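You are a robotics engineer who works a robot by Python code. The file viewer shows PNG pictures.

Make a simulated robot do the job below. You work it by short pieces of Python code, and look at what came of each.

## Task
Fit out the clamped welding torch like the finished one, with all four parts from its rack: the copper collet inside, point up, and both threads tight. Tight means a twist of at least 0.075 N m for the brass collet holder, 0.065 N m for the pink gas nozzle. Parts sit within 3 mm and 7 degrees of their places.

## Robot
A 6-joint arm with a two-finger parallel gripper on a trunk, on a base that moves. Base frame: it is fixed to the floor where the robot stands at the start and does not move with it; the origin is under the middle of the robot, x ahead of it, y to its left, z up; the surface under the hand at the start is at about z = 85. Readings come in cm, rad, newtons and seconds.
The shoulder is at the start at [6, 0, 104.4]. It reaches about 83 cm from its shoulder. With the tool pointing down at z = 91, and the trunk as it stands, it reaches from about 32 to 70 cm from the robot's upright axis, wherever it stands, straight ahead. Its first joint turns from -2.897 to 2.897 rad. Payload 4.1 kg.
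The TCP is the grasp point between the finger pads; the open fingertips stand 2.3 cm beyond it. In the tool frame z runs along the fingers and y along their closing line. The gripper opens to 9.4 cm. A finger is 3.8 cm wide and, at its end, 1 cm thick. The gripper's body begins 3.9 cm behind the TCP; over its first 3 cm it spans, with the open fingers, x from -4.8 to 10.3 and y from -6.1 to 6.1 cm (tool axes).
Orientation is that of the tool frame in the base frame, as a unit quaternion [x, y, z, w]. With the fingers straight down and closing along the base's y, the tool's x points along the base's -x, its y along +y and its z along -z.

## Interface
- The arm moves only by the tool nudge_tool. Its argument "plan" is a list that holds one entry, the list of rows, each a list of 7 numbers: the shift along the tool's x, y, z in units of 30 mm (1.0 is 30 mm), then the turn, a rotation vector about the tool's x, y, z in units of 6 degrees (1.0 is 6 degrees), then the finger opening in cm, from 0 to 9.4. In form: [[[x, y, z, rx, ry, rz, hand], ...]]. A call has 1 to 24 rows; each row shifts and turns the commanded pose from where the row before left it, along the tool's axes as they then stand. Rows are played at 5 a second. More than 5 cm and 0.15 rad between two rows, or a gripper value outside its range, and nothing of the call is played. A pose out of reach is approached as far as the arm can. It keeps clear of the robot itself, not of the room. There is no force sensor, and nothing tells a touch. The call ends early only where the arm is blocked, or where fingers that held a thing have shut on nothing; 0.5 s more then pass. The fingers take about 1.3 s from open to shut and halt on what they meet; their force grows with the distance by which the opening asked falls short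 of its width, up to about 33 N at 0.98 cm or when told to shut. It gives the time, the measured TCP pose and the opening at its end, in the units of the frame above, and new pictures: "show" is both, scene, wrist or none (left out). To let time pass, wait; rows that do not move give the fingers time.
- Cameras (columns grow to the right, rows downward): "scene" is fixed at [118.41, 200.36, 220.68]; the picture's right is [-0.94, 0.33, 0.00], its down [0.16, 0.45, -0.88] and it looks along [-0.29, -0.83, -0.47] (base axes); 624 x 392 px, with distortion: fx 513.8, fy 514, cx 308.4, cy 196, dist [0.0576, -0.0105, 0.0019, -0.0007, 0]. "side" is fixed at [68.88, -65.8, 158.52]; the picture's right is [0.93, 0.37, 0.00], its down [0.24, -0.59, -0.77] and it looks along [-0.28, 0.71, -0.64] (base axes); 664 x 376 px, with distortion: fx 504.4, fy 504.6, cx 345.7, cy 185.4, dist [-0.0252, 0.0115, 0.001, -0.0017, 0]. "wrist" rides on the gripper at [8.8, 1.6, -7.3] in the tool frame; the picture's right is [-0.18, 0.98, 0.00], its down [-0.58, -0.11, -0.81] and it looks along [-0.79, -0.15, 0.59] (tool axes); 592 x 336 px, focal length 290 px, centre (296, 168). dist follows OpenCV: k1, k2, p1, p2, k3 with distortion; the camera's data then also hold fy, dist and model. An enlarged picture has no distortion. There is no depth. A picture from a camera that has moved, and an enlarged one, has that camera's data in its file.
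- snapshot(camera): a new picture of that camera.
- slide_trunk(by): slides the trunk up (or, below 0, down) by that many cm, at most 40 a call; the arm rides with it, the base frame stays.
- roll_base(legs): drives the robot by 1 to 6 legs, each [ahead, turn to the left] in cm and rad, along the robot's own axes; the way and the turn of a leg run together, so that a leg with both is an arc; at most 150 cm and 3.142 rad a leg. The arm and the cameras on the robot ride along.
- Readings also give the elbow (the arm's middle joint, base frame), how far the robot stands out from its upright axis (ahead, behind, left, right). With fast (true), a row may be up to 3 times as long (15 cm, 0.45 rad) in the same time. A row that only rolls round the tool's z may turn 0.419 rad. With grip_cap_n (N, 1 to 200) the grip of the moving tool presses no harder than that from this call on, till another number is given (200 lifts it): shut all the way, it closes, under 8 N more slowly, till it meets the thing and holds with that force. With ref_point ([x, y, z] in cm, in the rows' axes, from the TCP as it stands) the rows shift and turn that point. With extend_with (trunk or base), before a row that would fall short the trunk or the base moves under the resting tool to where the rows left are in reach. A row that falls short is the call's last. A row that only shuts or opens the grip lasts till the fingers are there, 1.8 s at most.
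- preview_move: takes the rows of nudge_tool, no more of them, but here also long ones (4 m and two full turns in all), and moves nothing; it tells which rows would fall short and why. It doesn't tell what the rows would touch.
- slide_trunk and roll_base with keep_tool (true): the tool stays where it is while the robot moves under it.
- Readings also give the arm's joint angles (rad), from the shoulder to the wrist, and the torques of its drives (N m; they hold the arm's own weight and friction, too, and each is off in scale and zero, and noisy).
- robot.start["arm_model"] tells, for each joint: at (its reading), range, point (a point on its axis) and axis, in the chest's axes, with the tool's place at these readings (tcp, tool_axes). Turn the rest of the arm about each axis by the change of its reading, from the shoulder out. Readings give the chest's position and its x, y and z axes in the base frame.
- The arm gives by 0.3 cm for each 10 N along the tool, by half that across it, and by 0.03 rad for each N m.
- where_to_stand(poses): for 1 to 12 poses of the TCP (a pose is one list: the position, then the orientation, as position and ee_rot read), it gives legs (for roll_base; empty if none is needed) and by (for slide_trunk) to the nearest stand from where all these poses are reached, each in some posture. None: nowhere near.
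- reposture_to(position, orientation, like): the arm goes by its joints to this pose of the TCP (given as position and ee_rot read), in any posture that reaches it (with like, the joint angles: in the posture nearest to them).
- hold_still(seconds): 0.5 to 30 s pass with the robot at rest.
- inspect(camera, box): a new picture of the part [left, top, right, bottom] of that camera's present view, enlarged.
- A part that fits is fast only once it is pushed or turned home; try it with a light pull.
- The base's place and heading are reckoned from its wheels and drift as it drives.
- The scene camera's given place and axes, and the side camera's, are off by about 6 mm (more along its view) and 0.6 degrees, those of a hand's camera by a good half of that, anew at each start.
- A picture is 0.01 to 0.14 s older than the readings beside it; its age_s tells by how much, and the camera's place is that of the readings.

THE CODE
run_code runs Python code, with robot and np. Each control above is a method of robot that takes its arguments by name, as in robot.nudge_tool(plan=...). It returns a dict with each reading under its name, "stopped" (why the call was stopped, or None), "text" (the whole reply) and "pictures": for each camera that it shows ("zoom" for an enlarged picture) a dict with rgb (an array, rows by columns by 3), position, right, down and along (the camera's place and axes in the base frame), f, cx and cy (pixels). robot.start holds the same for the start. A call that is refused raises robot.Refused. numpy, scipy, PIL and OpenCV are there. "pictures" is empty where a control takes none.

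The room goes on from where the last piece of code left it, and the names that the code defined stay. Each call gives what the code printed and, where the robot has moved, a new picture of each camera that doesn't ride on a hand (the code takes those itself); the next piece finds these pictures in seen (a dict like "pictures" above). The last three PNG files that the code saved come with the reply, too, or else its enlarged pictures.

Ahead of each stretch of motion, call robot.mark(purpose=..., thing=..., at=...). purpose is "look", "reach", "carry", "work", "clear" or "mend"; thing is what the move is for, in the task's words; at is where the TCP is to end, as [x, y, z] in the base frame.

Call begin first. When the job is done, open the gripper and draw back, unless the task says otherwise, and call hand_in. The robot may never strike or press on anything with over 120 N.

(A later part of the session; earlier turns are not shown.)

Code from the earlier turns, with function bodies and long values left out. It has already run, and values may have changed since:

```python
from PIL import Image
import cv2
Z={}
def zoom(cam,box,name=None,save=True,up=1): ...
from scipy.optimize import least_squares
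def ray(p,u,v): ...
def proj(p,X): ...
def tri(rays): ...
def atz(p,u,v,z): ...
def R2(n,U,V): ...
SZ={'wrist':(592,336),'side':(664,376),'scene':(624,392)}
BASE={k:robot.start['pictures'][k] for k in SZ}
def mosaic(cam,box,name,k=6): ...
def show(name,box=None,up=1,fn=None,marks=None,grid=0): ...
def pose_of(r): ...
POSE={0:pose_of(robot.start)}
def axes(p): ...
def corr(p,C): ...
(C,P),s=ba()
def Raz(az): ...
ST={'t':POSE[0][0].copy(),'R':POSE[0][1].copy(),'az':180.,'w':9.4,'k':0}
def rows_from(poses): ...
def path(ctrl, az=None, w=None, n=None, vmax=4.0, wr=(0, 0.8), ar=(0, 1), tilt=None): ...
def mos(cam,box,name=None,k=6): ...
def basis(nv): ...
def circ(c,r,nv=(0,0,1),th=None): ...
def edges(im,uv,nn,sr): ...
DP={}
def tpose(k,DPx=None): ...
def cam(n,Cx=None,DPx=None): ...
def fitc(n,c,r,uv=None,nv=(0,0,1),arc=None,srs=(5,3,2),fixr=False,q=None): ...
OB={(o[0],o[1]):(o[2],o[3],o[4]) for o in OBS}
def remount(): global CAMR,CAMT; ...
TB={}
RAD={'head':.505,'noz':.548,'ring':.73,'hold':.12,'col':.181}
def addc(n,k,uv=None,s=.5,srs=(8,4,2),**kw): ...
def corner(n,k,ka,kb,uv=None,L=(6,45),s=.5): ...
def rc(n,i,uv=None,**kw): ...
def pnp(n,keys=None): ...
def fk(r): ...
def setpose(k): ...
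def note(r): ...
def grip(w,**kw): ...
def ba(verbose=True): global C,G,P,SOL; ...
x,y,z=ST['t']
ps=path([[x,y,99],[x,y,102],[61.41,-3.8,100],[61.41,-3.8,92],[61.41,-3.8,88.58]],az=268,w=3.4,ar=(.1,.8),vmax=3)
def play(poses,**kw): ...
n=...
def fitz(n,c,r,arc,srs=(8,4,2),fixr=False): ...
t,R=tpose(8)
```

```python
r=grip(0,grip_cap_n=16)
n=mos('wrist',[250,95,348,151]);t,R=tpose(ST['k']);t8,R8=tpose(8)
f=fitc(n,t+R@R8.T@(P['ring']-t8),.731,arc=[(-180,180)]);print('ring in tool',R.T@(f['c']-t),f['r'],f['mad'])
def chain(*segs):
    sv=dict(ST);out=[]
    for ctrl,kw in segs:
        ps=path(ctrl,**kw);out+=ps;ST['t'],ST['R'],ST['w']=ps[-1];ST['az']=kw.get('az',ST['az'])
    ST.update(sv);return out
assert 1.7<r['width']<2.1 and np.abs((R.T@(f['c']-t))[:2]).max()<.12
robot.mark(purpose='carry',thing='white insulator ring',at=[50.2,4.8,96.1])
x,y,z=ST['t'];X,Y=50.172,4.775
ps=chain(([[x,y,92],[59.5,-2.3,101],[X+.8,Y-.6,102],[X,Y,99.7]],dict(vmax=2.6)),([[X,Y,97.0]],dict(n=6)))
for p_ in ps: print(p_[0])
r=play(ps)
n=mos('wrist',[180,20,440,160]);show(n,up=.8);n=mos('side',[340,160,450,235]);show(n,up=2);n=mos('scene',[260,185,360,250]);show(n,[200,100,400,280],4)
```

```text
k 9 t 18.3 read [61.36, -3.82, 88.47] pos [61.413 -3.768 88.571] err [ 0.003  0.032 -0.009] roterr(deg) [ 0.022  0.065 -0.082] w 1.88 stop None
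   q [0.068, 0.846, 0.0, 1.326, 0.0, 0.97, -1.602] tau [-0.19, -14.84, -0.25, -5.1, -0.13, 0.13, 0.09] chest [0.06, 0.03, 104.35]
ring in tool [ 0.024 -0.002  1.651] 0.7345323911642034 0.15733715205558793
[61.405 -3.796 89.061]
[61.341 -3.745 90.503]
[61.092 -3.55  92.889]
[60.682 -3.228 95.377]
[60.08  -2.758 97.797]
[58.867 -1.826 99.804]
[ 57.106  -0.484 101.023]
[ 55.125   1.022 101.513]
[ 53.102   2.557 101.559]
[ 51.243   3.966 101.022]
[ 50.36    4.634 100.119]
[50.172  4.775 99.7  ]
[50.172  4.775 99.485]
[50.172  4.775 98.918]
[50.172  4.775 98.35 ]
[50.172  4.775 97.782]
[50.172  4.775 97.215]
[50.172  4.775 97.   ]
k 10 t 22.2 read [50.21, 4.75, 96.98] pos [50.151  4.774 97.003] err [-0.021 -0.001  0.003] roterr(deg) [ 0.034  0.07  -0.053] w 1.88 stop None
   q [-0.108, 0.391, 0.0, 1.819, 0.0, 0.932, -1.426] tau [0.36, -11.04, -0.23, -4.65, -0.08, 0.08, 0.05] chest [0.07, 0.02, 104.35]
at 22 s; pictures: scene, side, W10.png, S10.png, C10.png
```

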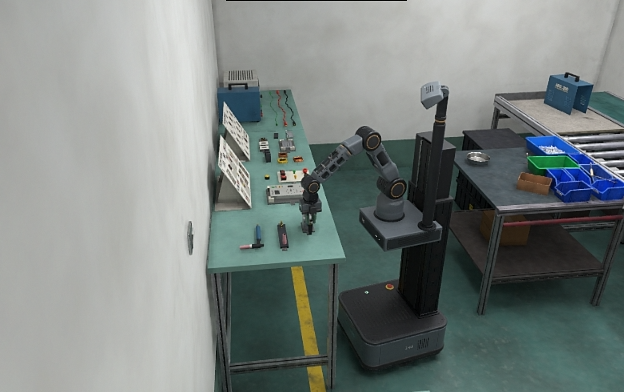

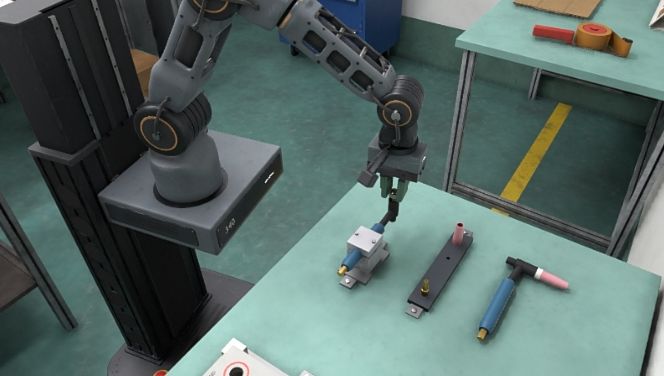

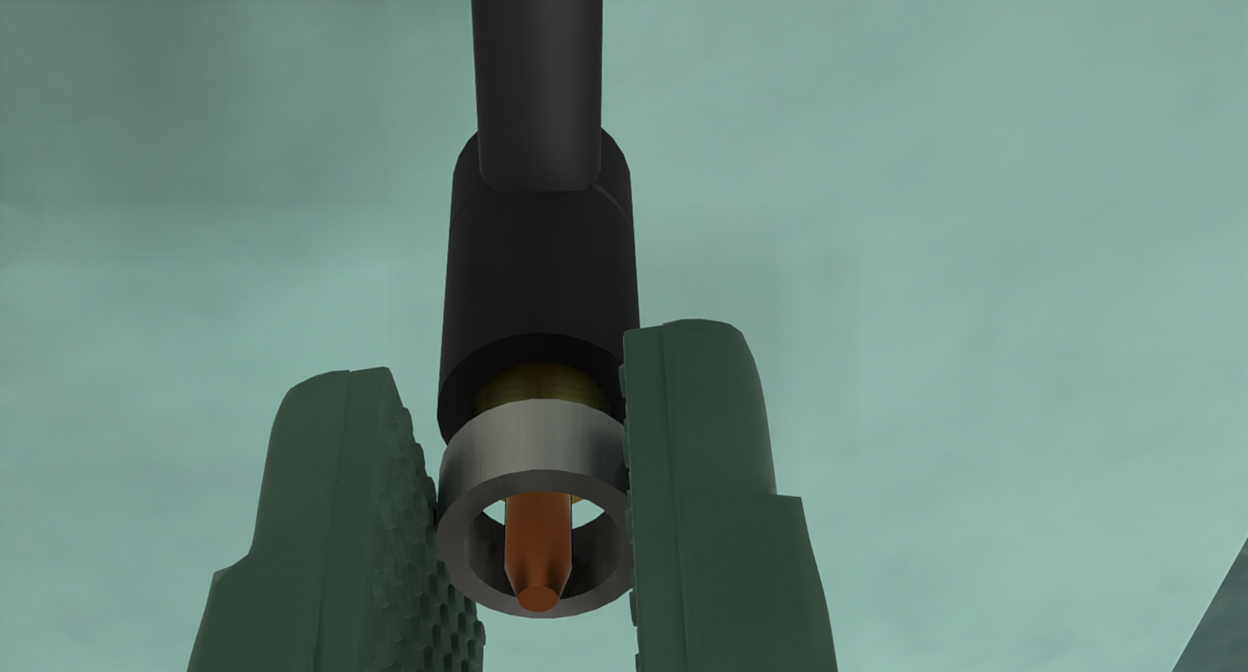

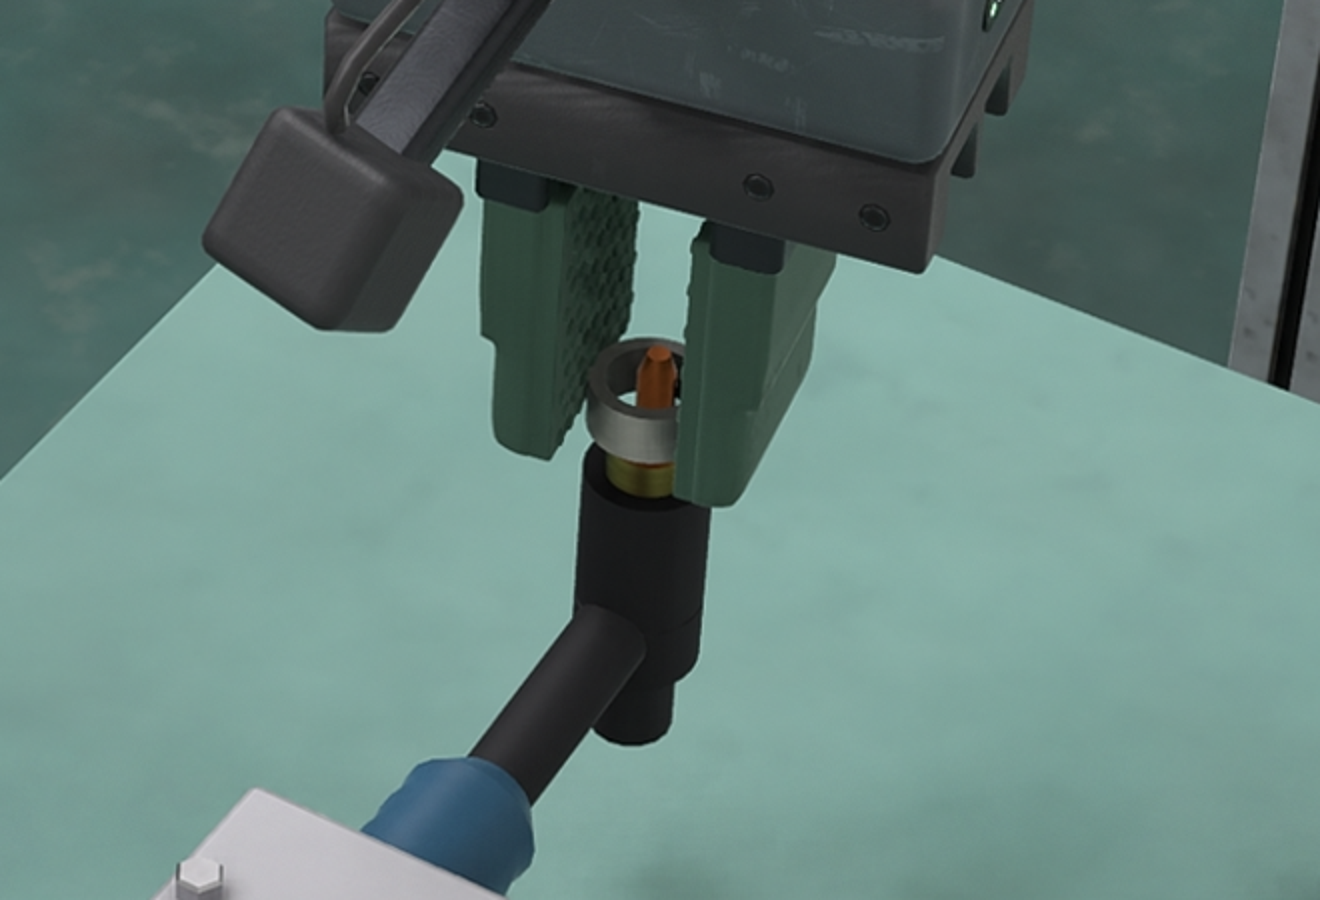

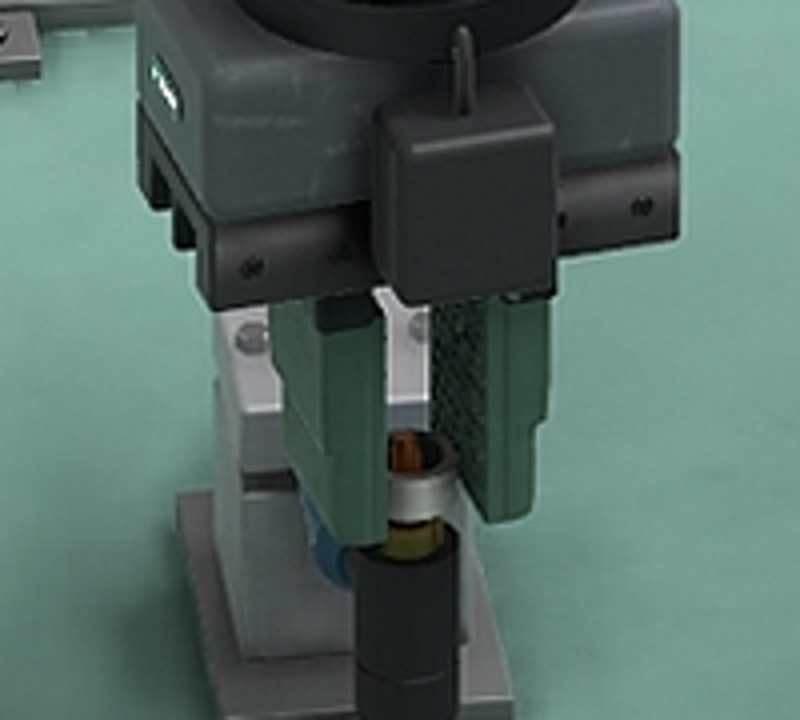

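```python
P['shoulder']=np.r_[P['head'][:2],93.497];RAD['shoulder']=.702
P['ctip']=np.array([50.249,4.732,95.922]);RAD['ctip']=.18
addc('W4','shoulder',arc=[(-70,70)],fixr=True,srs=(3,2));addc('s_head','shoulder',arc=[(-70,70)],fixr=True,srs=(2,1.5),s=.3);addc('c_a','shoulder',arc=[(-70,70)],fixr=True,srs=(2,1.5))
addc('W10','shoulder',arc=[(-60,60)],fixr=True);addc('W10','ctip',(537/.8,599/.8),srs=(3,2),s=.7);addc('S10','ctip',srs=(2,1.5),s=.3);OB['ctip','C8']=(842.5/2,357/2,1)
for k,u,v in [('b2pp',483,115),('b2pm',758,187),('b1pm',874,217)]: TB[k,'S10']=(u/2,v/2,.7)
for k,u,v in [('b1mm',252,267),('b1mp',642,206)]: TB[k,'C10']=(200+u/4,100+v/4,.7)
ba()
def fitpart(c,items,tilt=False,srs=(1,.5,.3),nv0=(0,0),prior=None):
    # items: (picture, dz along the axis, radius, arcs, search px)
    x=np.r_[c,nv0].astype(float)
    for f_ in srs:
        dat=[]
        for n,dz,r,arc,sr in items:
            q=cam(n);nv=np.r_[x[3:],1];nv/=np.linalg.norm(nv);cc=x[:3]+dz*nv;v=q['position']-cc
            th=np.arctan2(v[1],v[0])+np.radians(np.concatenate([np.arange(a,b,4.) for a,b in arc]))
            uvs=proj(q,circ(cc,r,nv,th));tg=proj(q,circ(cc,r,nv,th+1e-3))-uvs;tg/=np.linalg.norm(tg,axis=1)[:,None];nn=tg[:,::-1]*[1,-1]
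            e,g=edges(q['rgb'],uvs,nn,max(1.2,sr*f_));dat.append((q,dz,r,th,e,nn,n))
        def parts(x):
            nv=np.r_[x[3:],1];nv/=np.linalg.norm(nv)
            return [((proj(q,circ(x[:3]+dz*nv,r,nv,th))-e)*nn).sum(1) for q,dz,r,th,e,nn,n in dat]
        s=least_squares(lambda x:np.concatenate(parts(x)+[(x[3:]-nv0)*(5 if tilt else 1e5)]+([(x[:3]-c)/prior] if prior is not None else [])),x,loss='soft_l1',f_scale=.3);x=s.x
    print('fit',x[:3],'tilt deg',np.degrees(x[3:]),[(d[-1],round(float(np.median(p)),2),round(float(np.median(np.abs(p))),2)) for d,p in zip(dat,parts(x))])
    return x
t,R=tpose(10);c0=t+R@[.035,0,1.672];print(c0)
x=fitpart(c0,[('W10',0,1.0,[(-50,80),(130,230)],6),('W10',0,.731,[(-130,130)],6),('W10',-.9,1.0,[(-50,70)],6),('S10',-.9,1.0,[(-70,20)],2.5),('S10',0,1.0,[(-70,20)],2.5),('C10',-.9,1.0,[(-20,60)],1.5),('C10',0,1.0,[(-20,60)],1.5)],tilt=True)
print('to go',P['head']-x[:3])
```

```text
shoulder W4 uv [1766.717  352.661] vs pred [0.039 0.421] r 0.702 mad 0.1
shoulder s_head uv [325.383  85.485] vs pred [-0.33  -0.038] r 0.702 mad 0.09
shoulder c_a uv [456.109 190.918] vs pred [0.164 0.045] r 0.702 mad 0.09
shoulder W10 uv [676.487 521.738] vs pred [4.449 1.098] r 0.702 mad 0.27
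ctip W10 uv [672.491 748.942] vs pred [6.763 4.55 ] r 0.179 mad 0.12
ctip S10 uv [329.502 176.77 ] vs pred [ 0.283 -0.482] r 0.179 mad 0.09
side [-0.398  0.117 -0.819 -0.006  0.003 -0.001  0.001] [0.115 0.149 0.163 0.001 0.001 0.001 0.003]
scene [ 0.122  0.014  0.419  0.003 -0.003  0.007 -0.002] [0.361 0.436 0.388 0.001 0.002 0.001 0.002]
wrist [ 0.591  0.143  0.11  -0.005  0.002 -0.009 -0.   ] [0.021 0.011 0.064 0.001 0.001 0.001 0.001]
{'lx': 0.649, 'ly': -4.889, 'lz': -7.585, 'a': 0.992, 'b': 1.577, 'c': -3.345, 'e': 2.602, 'y1': 3.941, 'y2': 2.162, 'h': -4.839, 'f': 1.844, 'g': 0.083, 'g2': 0.431, 'tz': 2.297}
head [50.21   4.793 94.099] [0.019 0.018 0.065]
hold [60.592 -9.099 89.582] [0.02  0.022 0.065]
ring [61.412 -3.784 86.89 ] [0.02  0.02  0.065]
noz [63.27   5.34  90.697] [0.022 0.02  0.065]
rackc1 [ 58.125 -11.138  85.98 ] [0.022 0.025 0.066]
2 [62.652  0.676 90.967] dp [-0.013 -0.033 -0.018] [-0.025  0.013 -0.001]
4 [ 50.289   4.731 100.854] dp [0.009 0.021 0.007] [ 0.013 -0.002 -0.011] vs cmd [ 0.029  0.031 -0.046] [-0.011  0.086  0.052]
5 [50.268  4.82  97.631] dp [ 0.007  0.012 -0.006] [-0.026 -0.002 -0.007] vs cmd [ 0.064  0.05  -0.059] [-0.038  0.168  0.014]
6 [50.275  4.818 96.82 ] dp [-0.028  0.001  0.027] [-0.005  0.002 -0.011] vs cmd [0.071 0.048 0.13 ] [-0.022  0.082  0.04 ]
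8 [61.462 -3.747 88.561] dp [-0.019 -0.03  -0.011] [ 0.004  0.002 -0.01 ] vs cmd [ 0.052  0.053 -0.019] [ 0.006  0.051 -0.065]
10 [50.166  4.763 97.022] dp [ 0.015 -0.011  0.019] [-0.04  -0.017  0.001] vs cmd [-0.006 -0.012  0.022] [-0.006  0.053 -0.053]
[50.164  4.728 95.35 ]
fit [50.154  4.683 95.421] tilt deg [-0.055  0.33 ] [('W10', -0.08, 0.23), ('W10', 0.27, 0.45), ('W10', 0.13, 0.17), ('S10', -0.92, 0.92), ('S10', -0.93, 0.93), ('C10', 0.43, 0.47), ('C10', -0.07, 0.25)]
to go [ 0.056  0.111 -1.322]
at 22 s; pictures: none, as the robot has not moved
```

```python
def over(n,circles,half,up,fn,gam=.7):
    q=cam(n);pts_=np.concatenate([proj(q,circ(*c_,th=np.linspace(0,2*np.pi,36,endpoint=False))) for c_ in circles]);m=pts_.mean(0)
    c=show(n,[m[0]-half,m[1]-half,m[0]+half,m[1]+half],up,'',pts_);c=(255*(c/255.)**gam).astype(np.uint8)
    if fn: Image.fromarray(c).save(fn+'.png')
    return c
cs=[(c0,1.0),(c0-[0,0,.9],1.0),(c0,.731),(P['shoulder'],.702)]
over('W10',cs,220,2.3,'a');over('S10',cs,55,9,'b');over('C10',cs,25,18,'c')
print(P['shoulder'],P['head'],P['ctip'])
print(fitc('W10',c0,1.0,arc=[(-60,85),(125,235)],srs=(6,3,2))['r'],fitc('W9',tpose(9)[0]+tpose(9)[1]@[.035,0,1.672],1.0,arc=[(-60,85),(125,235)],srs=(6,3,2))['r'])
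```

```text
[50.206  4.793 93.509] [50.21   4.793 94.099] [50.234  4.801 95.916]
1.0011253008475387 1.0034040597056837
at 22 s; pictures: a.png, b.png, c.png
```

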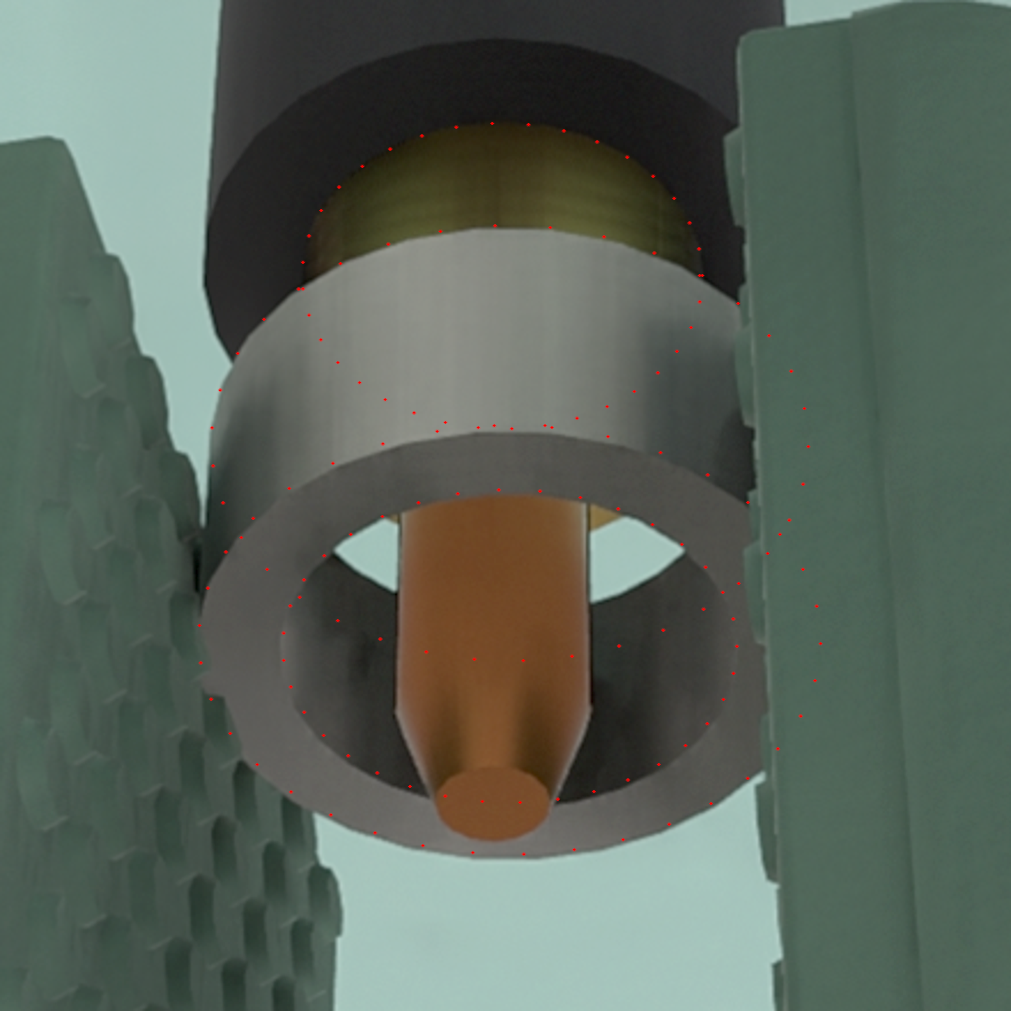

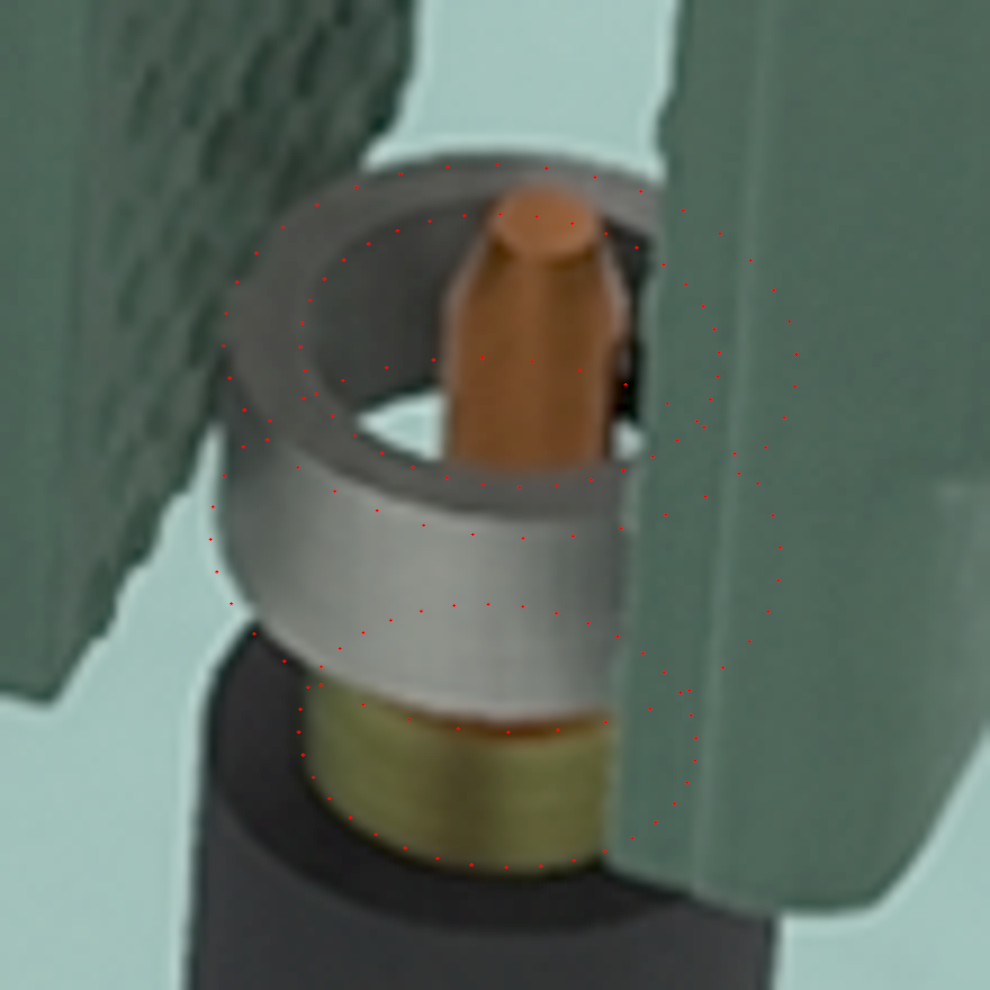

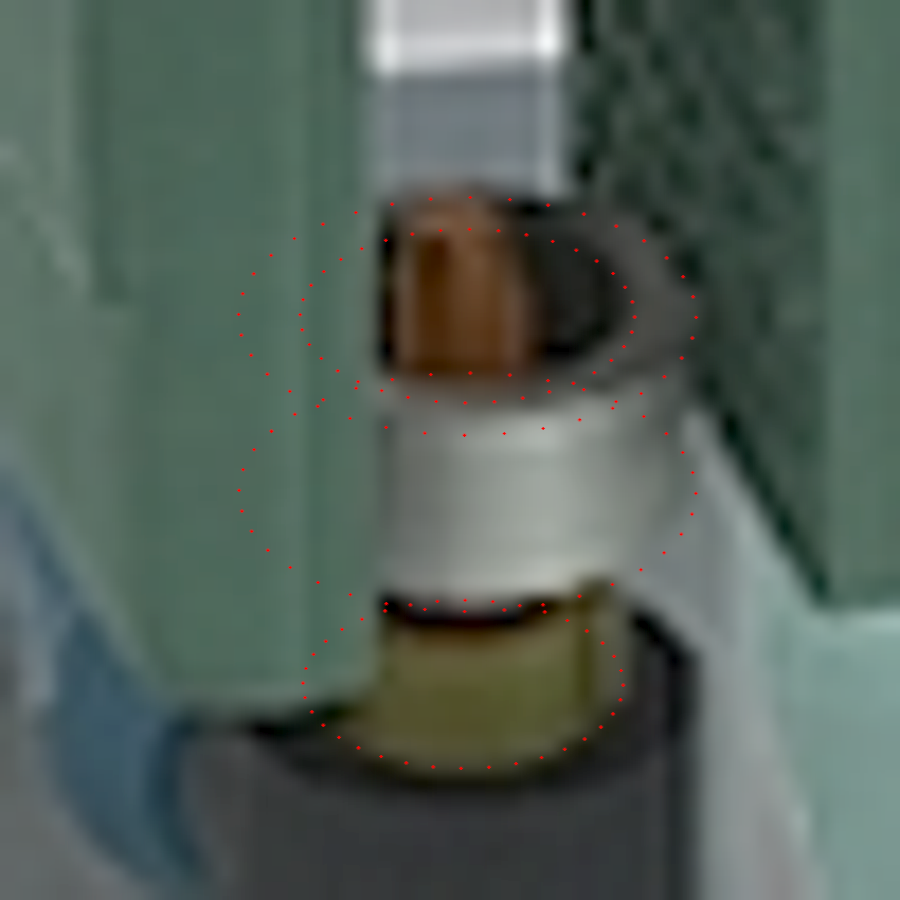

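```python
def snap(camn,X,name=None,k=6):
    name=name or {'wrist':'w','side':'s','scene':'c'}[camn]+'z%d'%ST['k']
    if camn=='wrist': q=cam('w%d'%ST['k'])
    else: Z['_b']=dict(BASE[camn],cam=camn,k=0);q=cam('_b')
    u,v=proj(q,X);W,H=SZ[camn];tw,th=int(np.ceil(W/k)),int(np.ceil(H/k))
    l=int(np.clip(round(u-tw/2),0,W-tw));t=int(np.clip(round(v-th/2),0,H-th))
    p=robot.inspect(camera=camn,box=[l,t,l+tw,t+th])['pictures']['zoom'];Z[name]=dict(p,cam=camn,k=ST['k']);return name
for rep in range(2):
  for cn in ('wrist','side'):
    n=snap(cn,c0-[0,0,.8]+np.array([.3,.3,.3])*rep)
    for nn_ in ([n,n[0].upper()+'10'] if rep==0 else [n]):
        sr=(6,3,2) if cn=='wrist' else (3,1.5,1.5)
        a=fitc(nn_,c0,1.0,arc=[(-60,85),(125,235)] if cn=='wrist' else [(-80,15),(155,230)],srs=sr,fixr=True)
        b=fitc(nn_,P['shoulder'],.702,arc=[(-60,60)] if cn=='wrist' else [(-85,30)],srs=sr,fixr=True)
        c_=fitc(nn_,P['ctip'],.18,srs=sr[1:],fixr=True)
        print(nn_,Z[nn_]['rgb'].shape,Z[nn_]['f'],'ring',a['c']-c0,'shoulder',b['c']-P['shoulder'],'tip',c_['c']-P['ctip'])
```

```text
wz10 (336, 592, 3) 1731.0 ring [0.005 0.013 0.015] shoulder [-0.003  0.    -0.   ] tip [-0.001  0.002  0.002]
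W10 (840, 1560, 3) 1737.0 ring [0.006 0.013 0.015] shoulder [-0.001  0.    -0.   ] tip [-0.     0.002  0.002]
sz10 (377, 664, 3) 3010.9 ring [0.01  0.04  0.043] shoulder [ 0.022  0.    -0.006] tip [ 0.009 -0.004 -0.008]
S10 (450, 660, 3) 3026.3999999999996 ring [0.002 0.038 0.042] shoulder [ 0.012 -0.003 -0.006] tip [ 0.002 -0.009 -0.01 ]
numpy/_core/fromnumeric.py:3860: RuntimeWarning: Mean of empty slice.
  return _methods._mean(a, axis=axis, dtype=dtype,
numpy/_core/_methods.py:144: RuntimeWarning: invalid value encountered in scalar divide
  ret = ret.dtype.type(ret / rcount)
wz10 (336, 592, 3) 1731.0 ring [0.006 0.013 0.015] shoulder [0. 0. 0.] tip [-0.     0.002  0.002]
sz10 (377, 664, 3) 3010.9 ring [0.007 0.041 0.044] shoulder [ 0.017  0.    -0.005] tip [ 0.007 -0.003 -0.006]
at 22 s; pictures: 261_zoom.png, 262_zoom.png, 263_zoom.png
```

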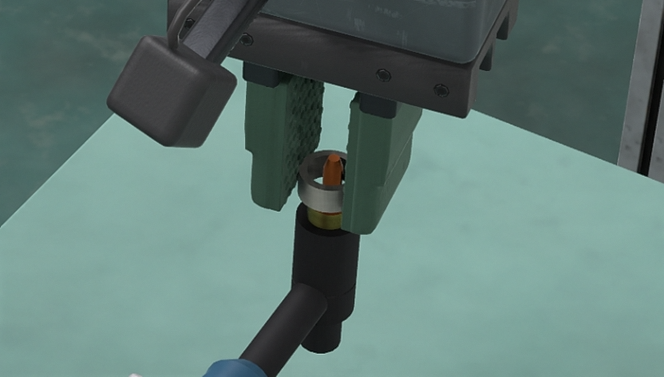

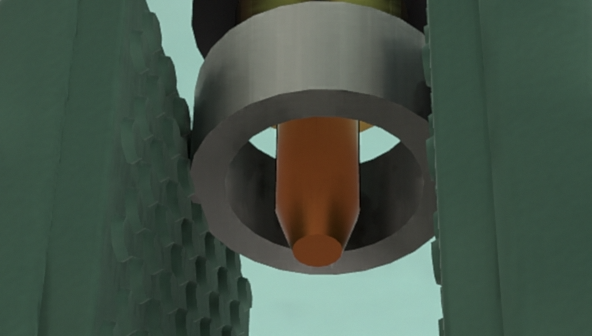

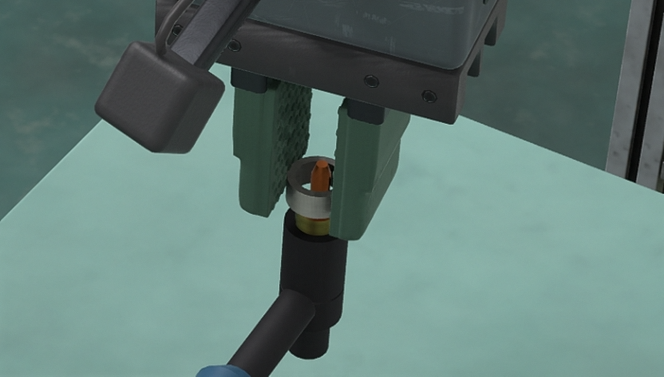

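```python
def rest(s=.5):
    r=robot.hold_still(seconds=s);note(r);return r
rest();POSE[11]=POSE[10];DP[11]=DP[10]
for cn in ('wrist','side'):
    nn_=snap(cn,c0-[0,0,.8])
    sr=(8,4,2) if cn=='wrist' else (3,1.5,1.5)
    a=fitc(nn_,c0,1.0,arc=[(-60,85),(125,235)] if cn=='wrist' else [(-80,15),(155,230)],srs=sr,fixr=True)
    b=fitc(nn_,P['shoulder'],.702,arc=[(-60,60)] if cn=='wrist' else [(-85,30)],srs=sr,fixr=True)
    c_=fitc(nn_,P['ctip'],.18,srs=sr,fixr=True)
    print(nn_,Z[nn_]['age_s'],'ring',a['c']-c0,'shoulder',b['c']-P['shoulder'],'tip',c_['c']-P['ctip'])
n=snap('scene',c0,k=12);over(n,cs,50,9,'c')
```

```text
k 11 t 22.7 read [50.2, 4.75, 96.99] pos [50.144  4.774 97.012] err [-0.028 -0.001  0.012] roterr(deg) [ 0.033  0.07  -0.053] w 1.88 stop None
   q [-0.108, 0.391, 0.0, 1.819, 0.0, 0.932, -1.426] tau [0.21, -11.2, -0.19, -4.88, -0.09, 0.11, 0.06] chest [0.06, 0.03, 104.35]
wz11 0.054 ring [0.006 0.013 0.015] shoulder [ 0.004 -0.001 -0.   ] tip [0.004 0.001 0.002]
sz11 0.081 ring [0.011 0.009 0.007] shoulder [ 0.02  -0.001 -0.006] tip [ 0.008 -0.004 -0.007]
at 23 s; pictures: scene, side, c.png
```

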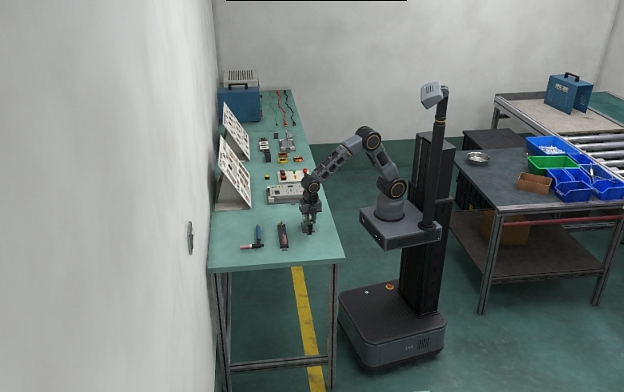

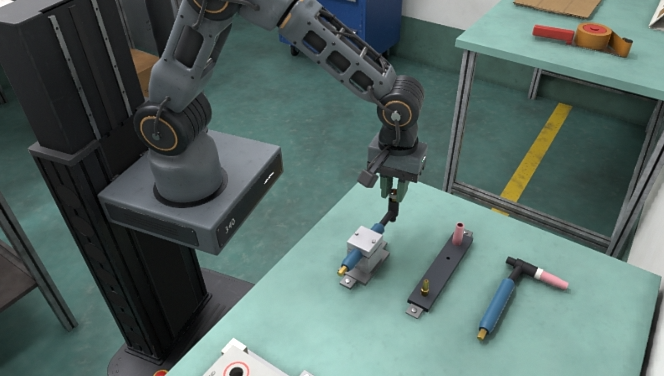

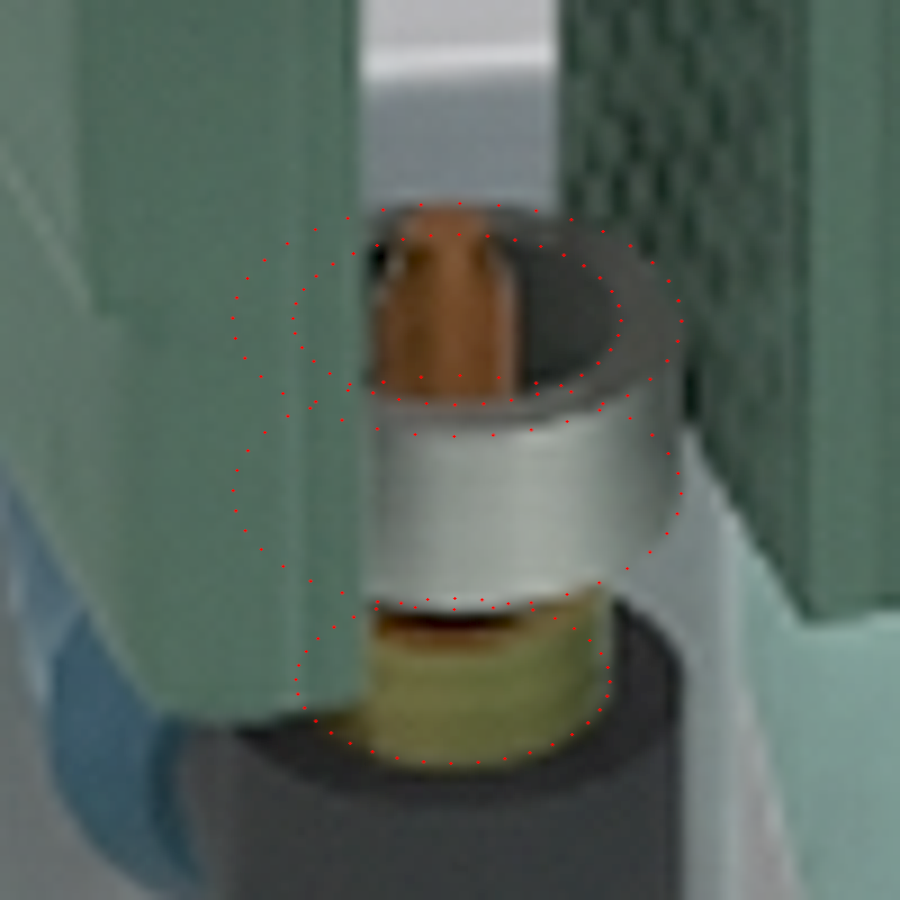

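```python
RT=tpose(10)[1].T@(c0+[.006,.013,.015]-tpose(10)[0]);print(RT)
def settle(ps,n=1): return ps+[ps[-1]]*n
t0=ST['t'].copy()
r=play(settle(chain(([t0+[.04,.052,-.15]],dict(n=2)),([t0+[.04,.052,-.52]],dict(n=3)))))
def relring():
    t,R=tpose(ST['k']);n=snap('wrist',P['shoulder']+[0,0,.65],k=5)
    a=fitc(n,t+R@RT,1.0,arc=[(-60,85),(125,160),(200,235)],srs=(8,4,2),fixr=True)
    b=fitc(n,P['shoulder'],1.046,arc=[(-50,60)],srs=(12,6,3),fixr=True)
    c_=fitc(n,P['ctip'],.18,srs=(10,5,2),fixr=True)
    print('ring in tool',R.T@(a['c']-t),a['mad'],'ring-shoulder',a['c']-b['c'],b['mad'],'tip-shoulder',c_['c']-b['c'])
    over(n,[(a['c'],1),(a['c']-[0,0,.9],1),(b['c'],1.046)],165,3,'a')
    show(snap('side',P['head']),[232,90,432,290],4,'b');show(snap('scene',P['head'],k=12),[232,110,392,270],5,'c')
relring()
```

```text
[ 0.022 -0.006  1.657]
k 12 t 24.0 read [50.32, 4.85, 96.42] pos [50.257  4.873 96.418] err [ 0.045  0.046 -0.062] roterr(deg) [ 0.023  0.11  -0.089] w 1.88 stop None
   q [-0.11, 0.401, 0.0, 1.822, 0.0, 0.92, -1.424] tau [-0.2, -11.09, -0.13, -4.71, -0.08, 0.06, 0.08] chest [0.06, 0.02, 104.35]
ring in tool [ 0.022 -0.005  1.657] 0.20338229264010993 ring-shoulder [0.019 0.08  1.265] 0.16131377779006587 tip-shoulder [0.029 0.004 2.399]
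at 24 s; pictures: scene, side, a.png, b.png, c.png
```

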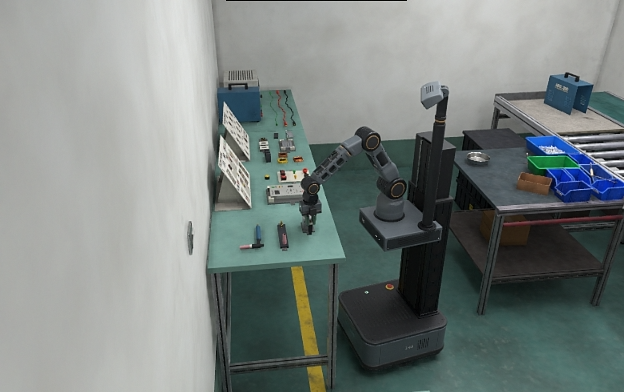

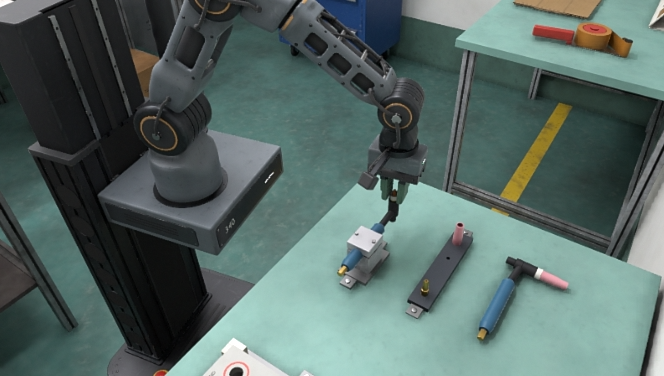

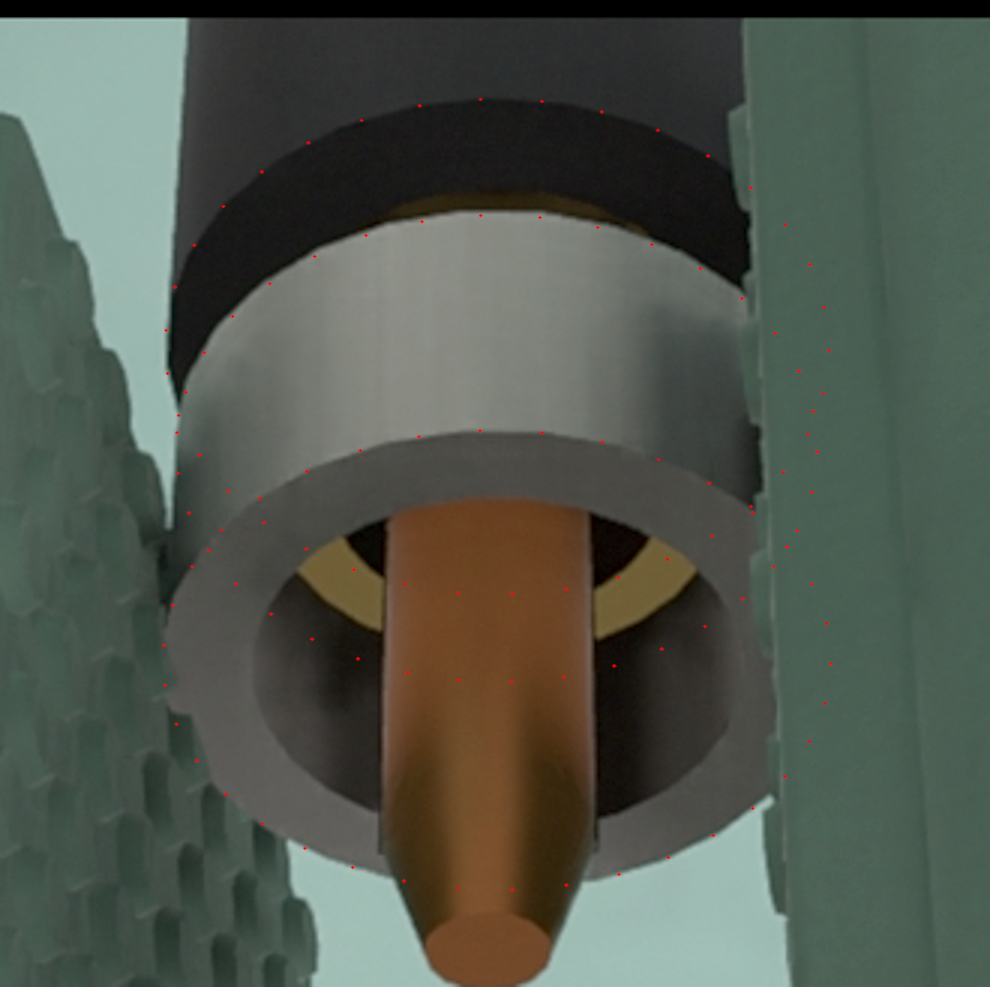

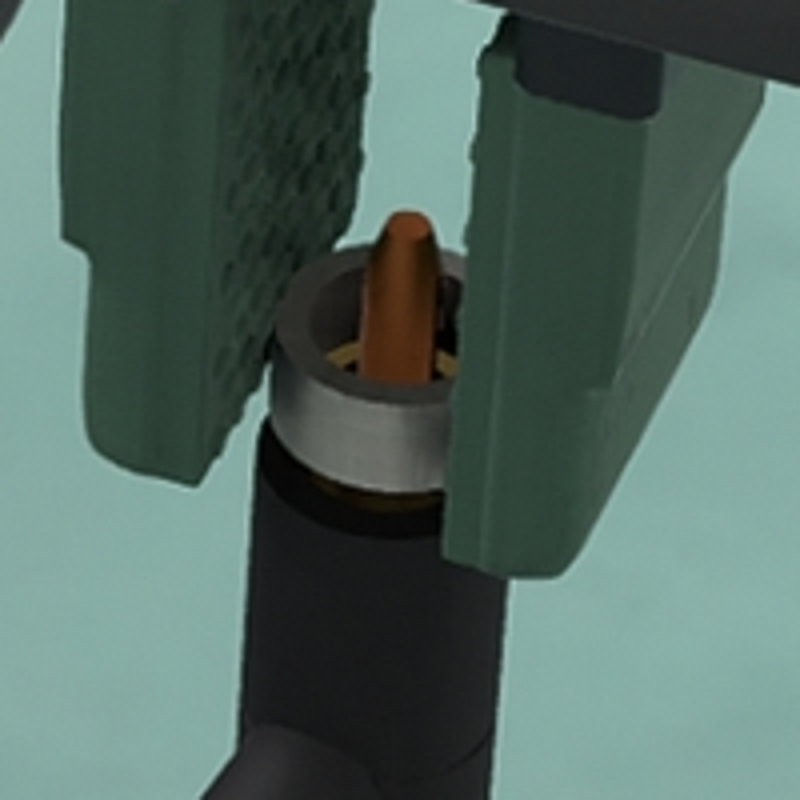

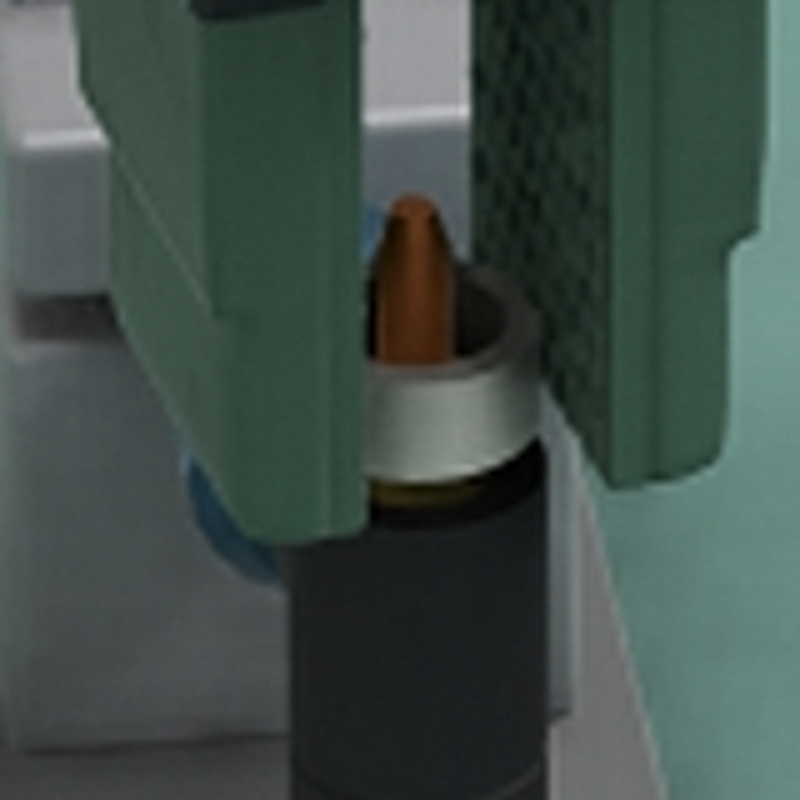

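```python
robot.mark(purpose='work',thing='white insulator ring',at=[50.21,4.82,96.05])
r=play(settle(path([ST['t']+[-.01,-.01,-.8]],n=4)))
relring()
```

```text
k 13 t 25.1 read [50.2, 4.93, 96.03] pos [50.208  4.896 95.985] err [0.006 0.079 0.305] roterr(deg) [-0.014 -0.003 -0.052] w 1.88 stop None
   q [-0.11, 0.41, 0.0, 1.824, 0.0, 0.908, -1.424] tau [-0.14, -9.22, -0.17, -3.45, -0.04, -0.11, 0.05] chest [0.01, 0.02, 104.36]
ring in tool [ 0.021 -0.005  1.656] 0.1832754284340269 ring-shoulder [0.021 0.049 0.793] 0.4481177583237 tip-shoulder [-0.009 -0.031  2.355]
at 25 s; pictures: scene, side, a.png, b.png, c.png
```

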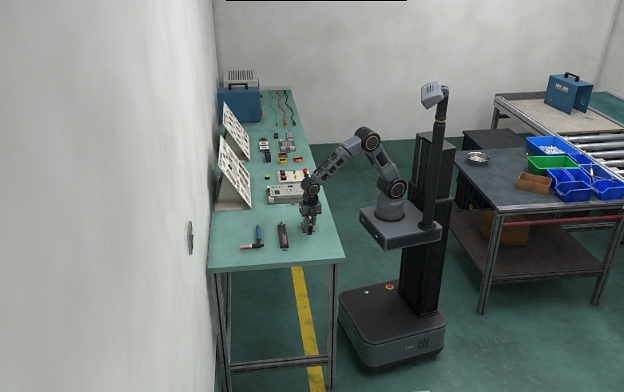

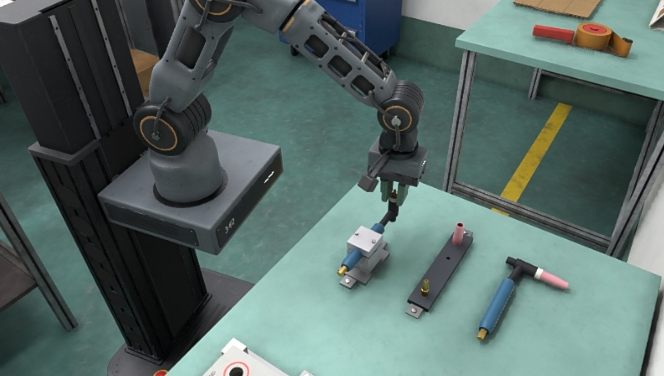

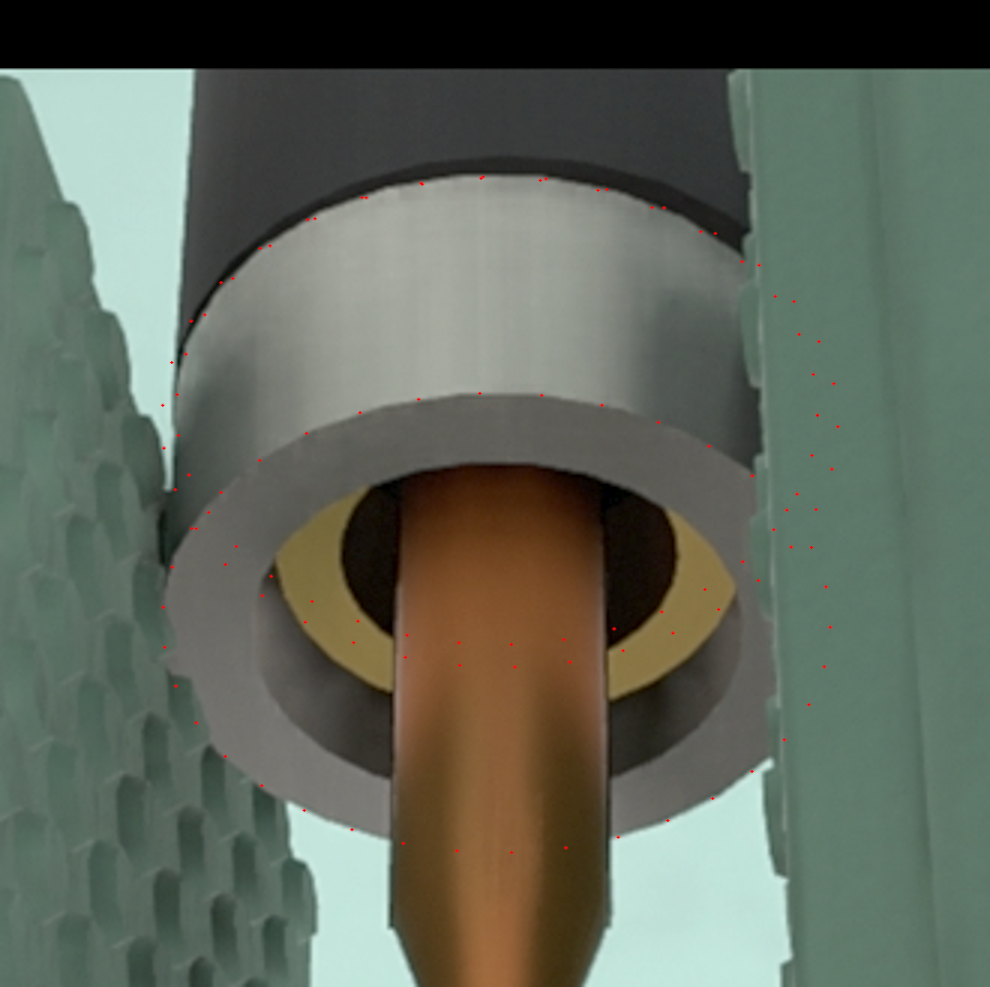

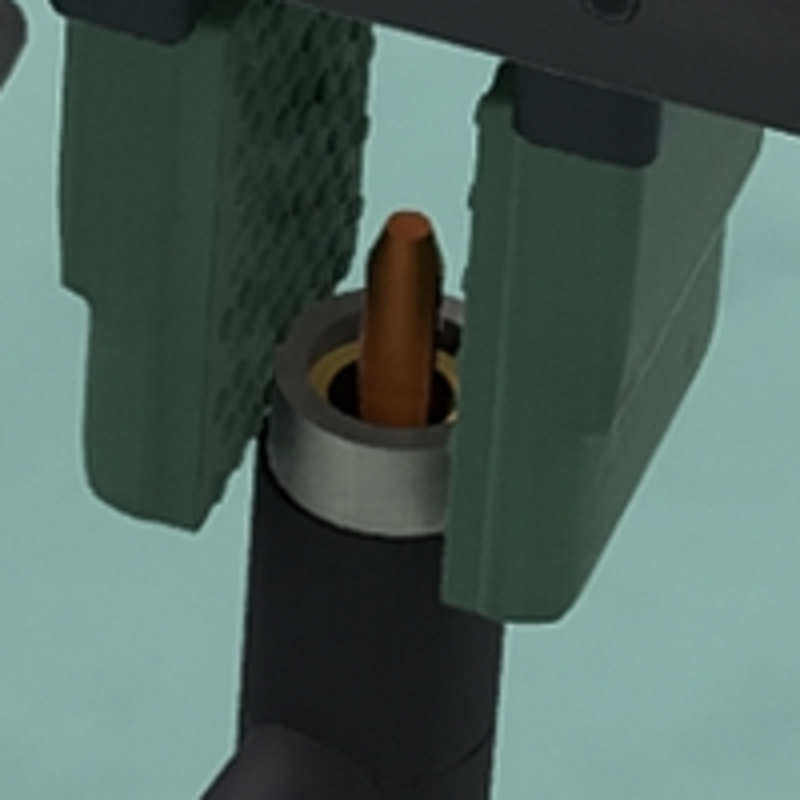

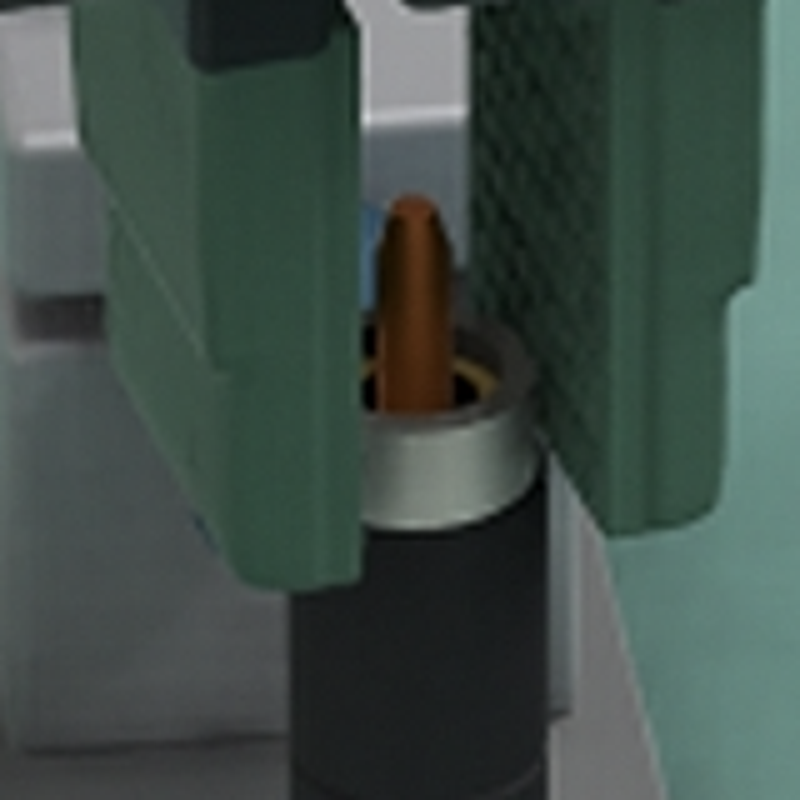

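```python
def rect(n,c,z0,z1,hw,fn=None,ppc=200,gam=.7):
    # picture resampled on the upright plane through c that faces the camera
    q=cam(n);v=q['position']-c;e=np.array([-v[1],v[0],0]);e/=np.linalg.norm(e)
    s=np.arange(-hw,hw,1/ppc)+.5/ppc;z=np.arange(z1,z0,-1/ppc)-.5/ppc
    X=np.r_[c[:2],0]+s[None,:,None]*e+z[:,None,None]*np.array([0,0,1.]);uv=proj(q,X).astype(np.float32)-.5
    im=cv2.remap(q['rgb'],uv[...,0],uv[...,1],cv2.INTER_CUBIC);im=(255*(im/255.)**gam).astype(np.uint8)
    for zz in np.arange(np.ceil(z0*2)/2,z1,.5):
        y=int(round((z1-zz)*ppc));cv2.line(im,(0,y),(25,y),(255,0,0),1);cv2.putText(im,'%.1f'%zz,(27,y+4),0,.45,(255,0,0),1);im[y-2:y+3,int(hw*ppc)]=(255,0,0)
    if fn: Image.fromarray(im).save(fn+'.png')
    return im
Image.fromarray(np.hstack([rect(n,P['hold'],85,90.3,1.0) for n in('W2','W6','s_hold','c_b')])).save('a.png')
Image.fromarray(np.hstack([rect(n,P['noz'],84.8,91.8,1.3,ppc=150) for n in('W2','s_noz','c_b')])).save('b.png')
print('collar top',fitz('W2',np.r_[P['hold'][:2],87.4],.67,[(-80,80)],srs=(12,6,2)))
print('noz bottom',fitz('W2',np.r_[P['noz'][:2],85.98],.9,[(-80,80)],srs=(12,6,2)),fitc('W2',P['noz'],.74)['r'])
q=cam('s_fin')
for z in (86.1,86.3):
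    A=[atz(q,u/2,v/2,z) for u,v in [(641,335),(589,455),(699,361),(647,480),(1006,519),(964,607)]]
    m=[(A[i]+A[i+1])/2 for i in(0,2,4)];print(np.linalg.norm(m[1]-m[0]),np.linalg.norm(m[2]-m[1]))
```

```text
collar top (np.float64(87.379), np.float64(0.64), np.float64(0.15))
noz bottom (np.float64(86.003), np.float64(0.901), np.float64(0.31)) 0.7497289127101421
0.894226467466114 4.713322318446459
0.8917286677052532 4.700156822022346
at 25 s; pictures: a.png, b.png
```

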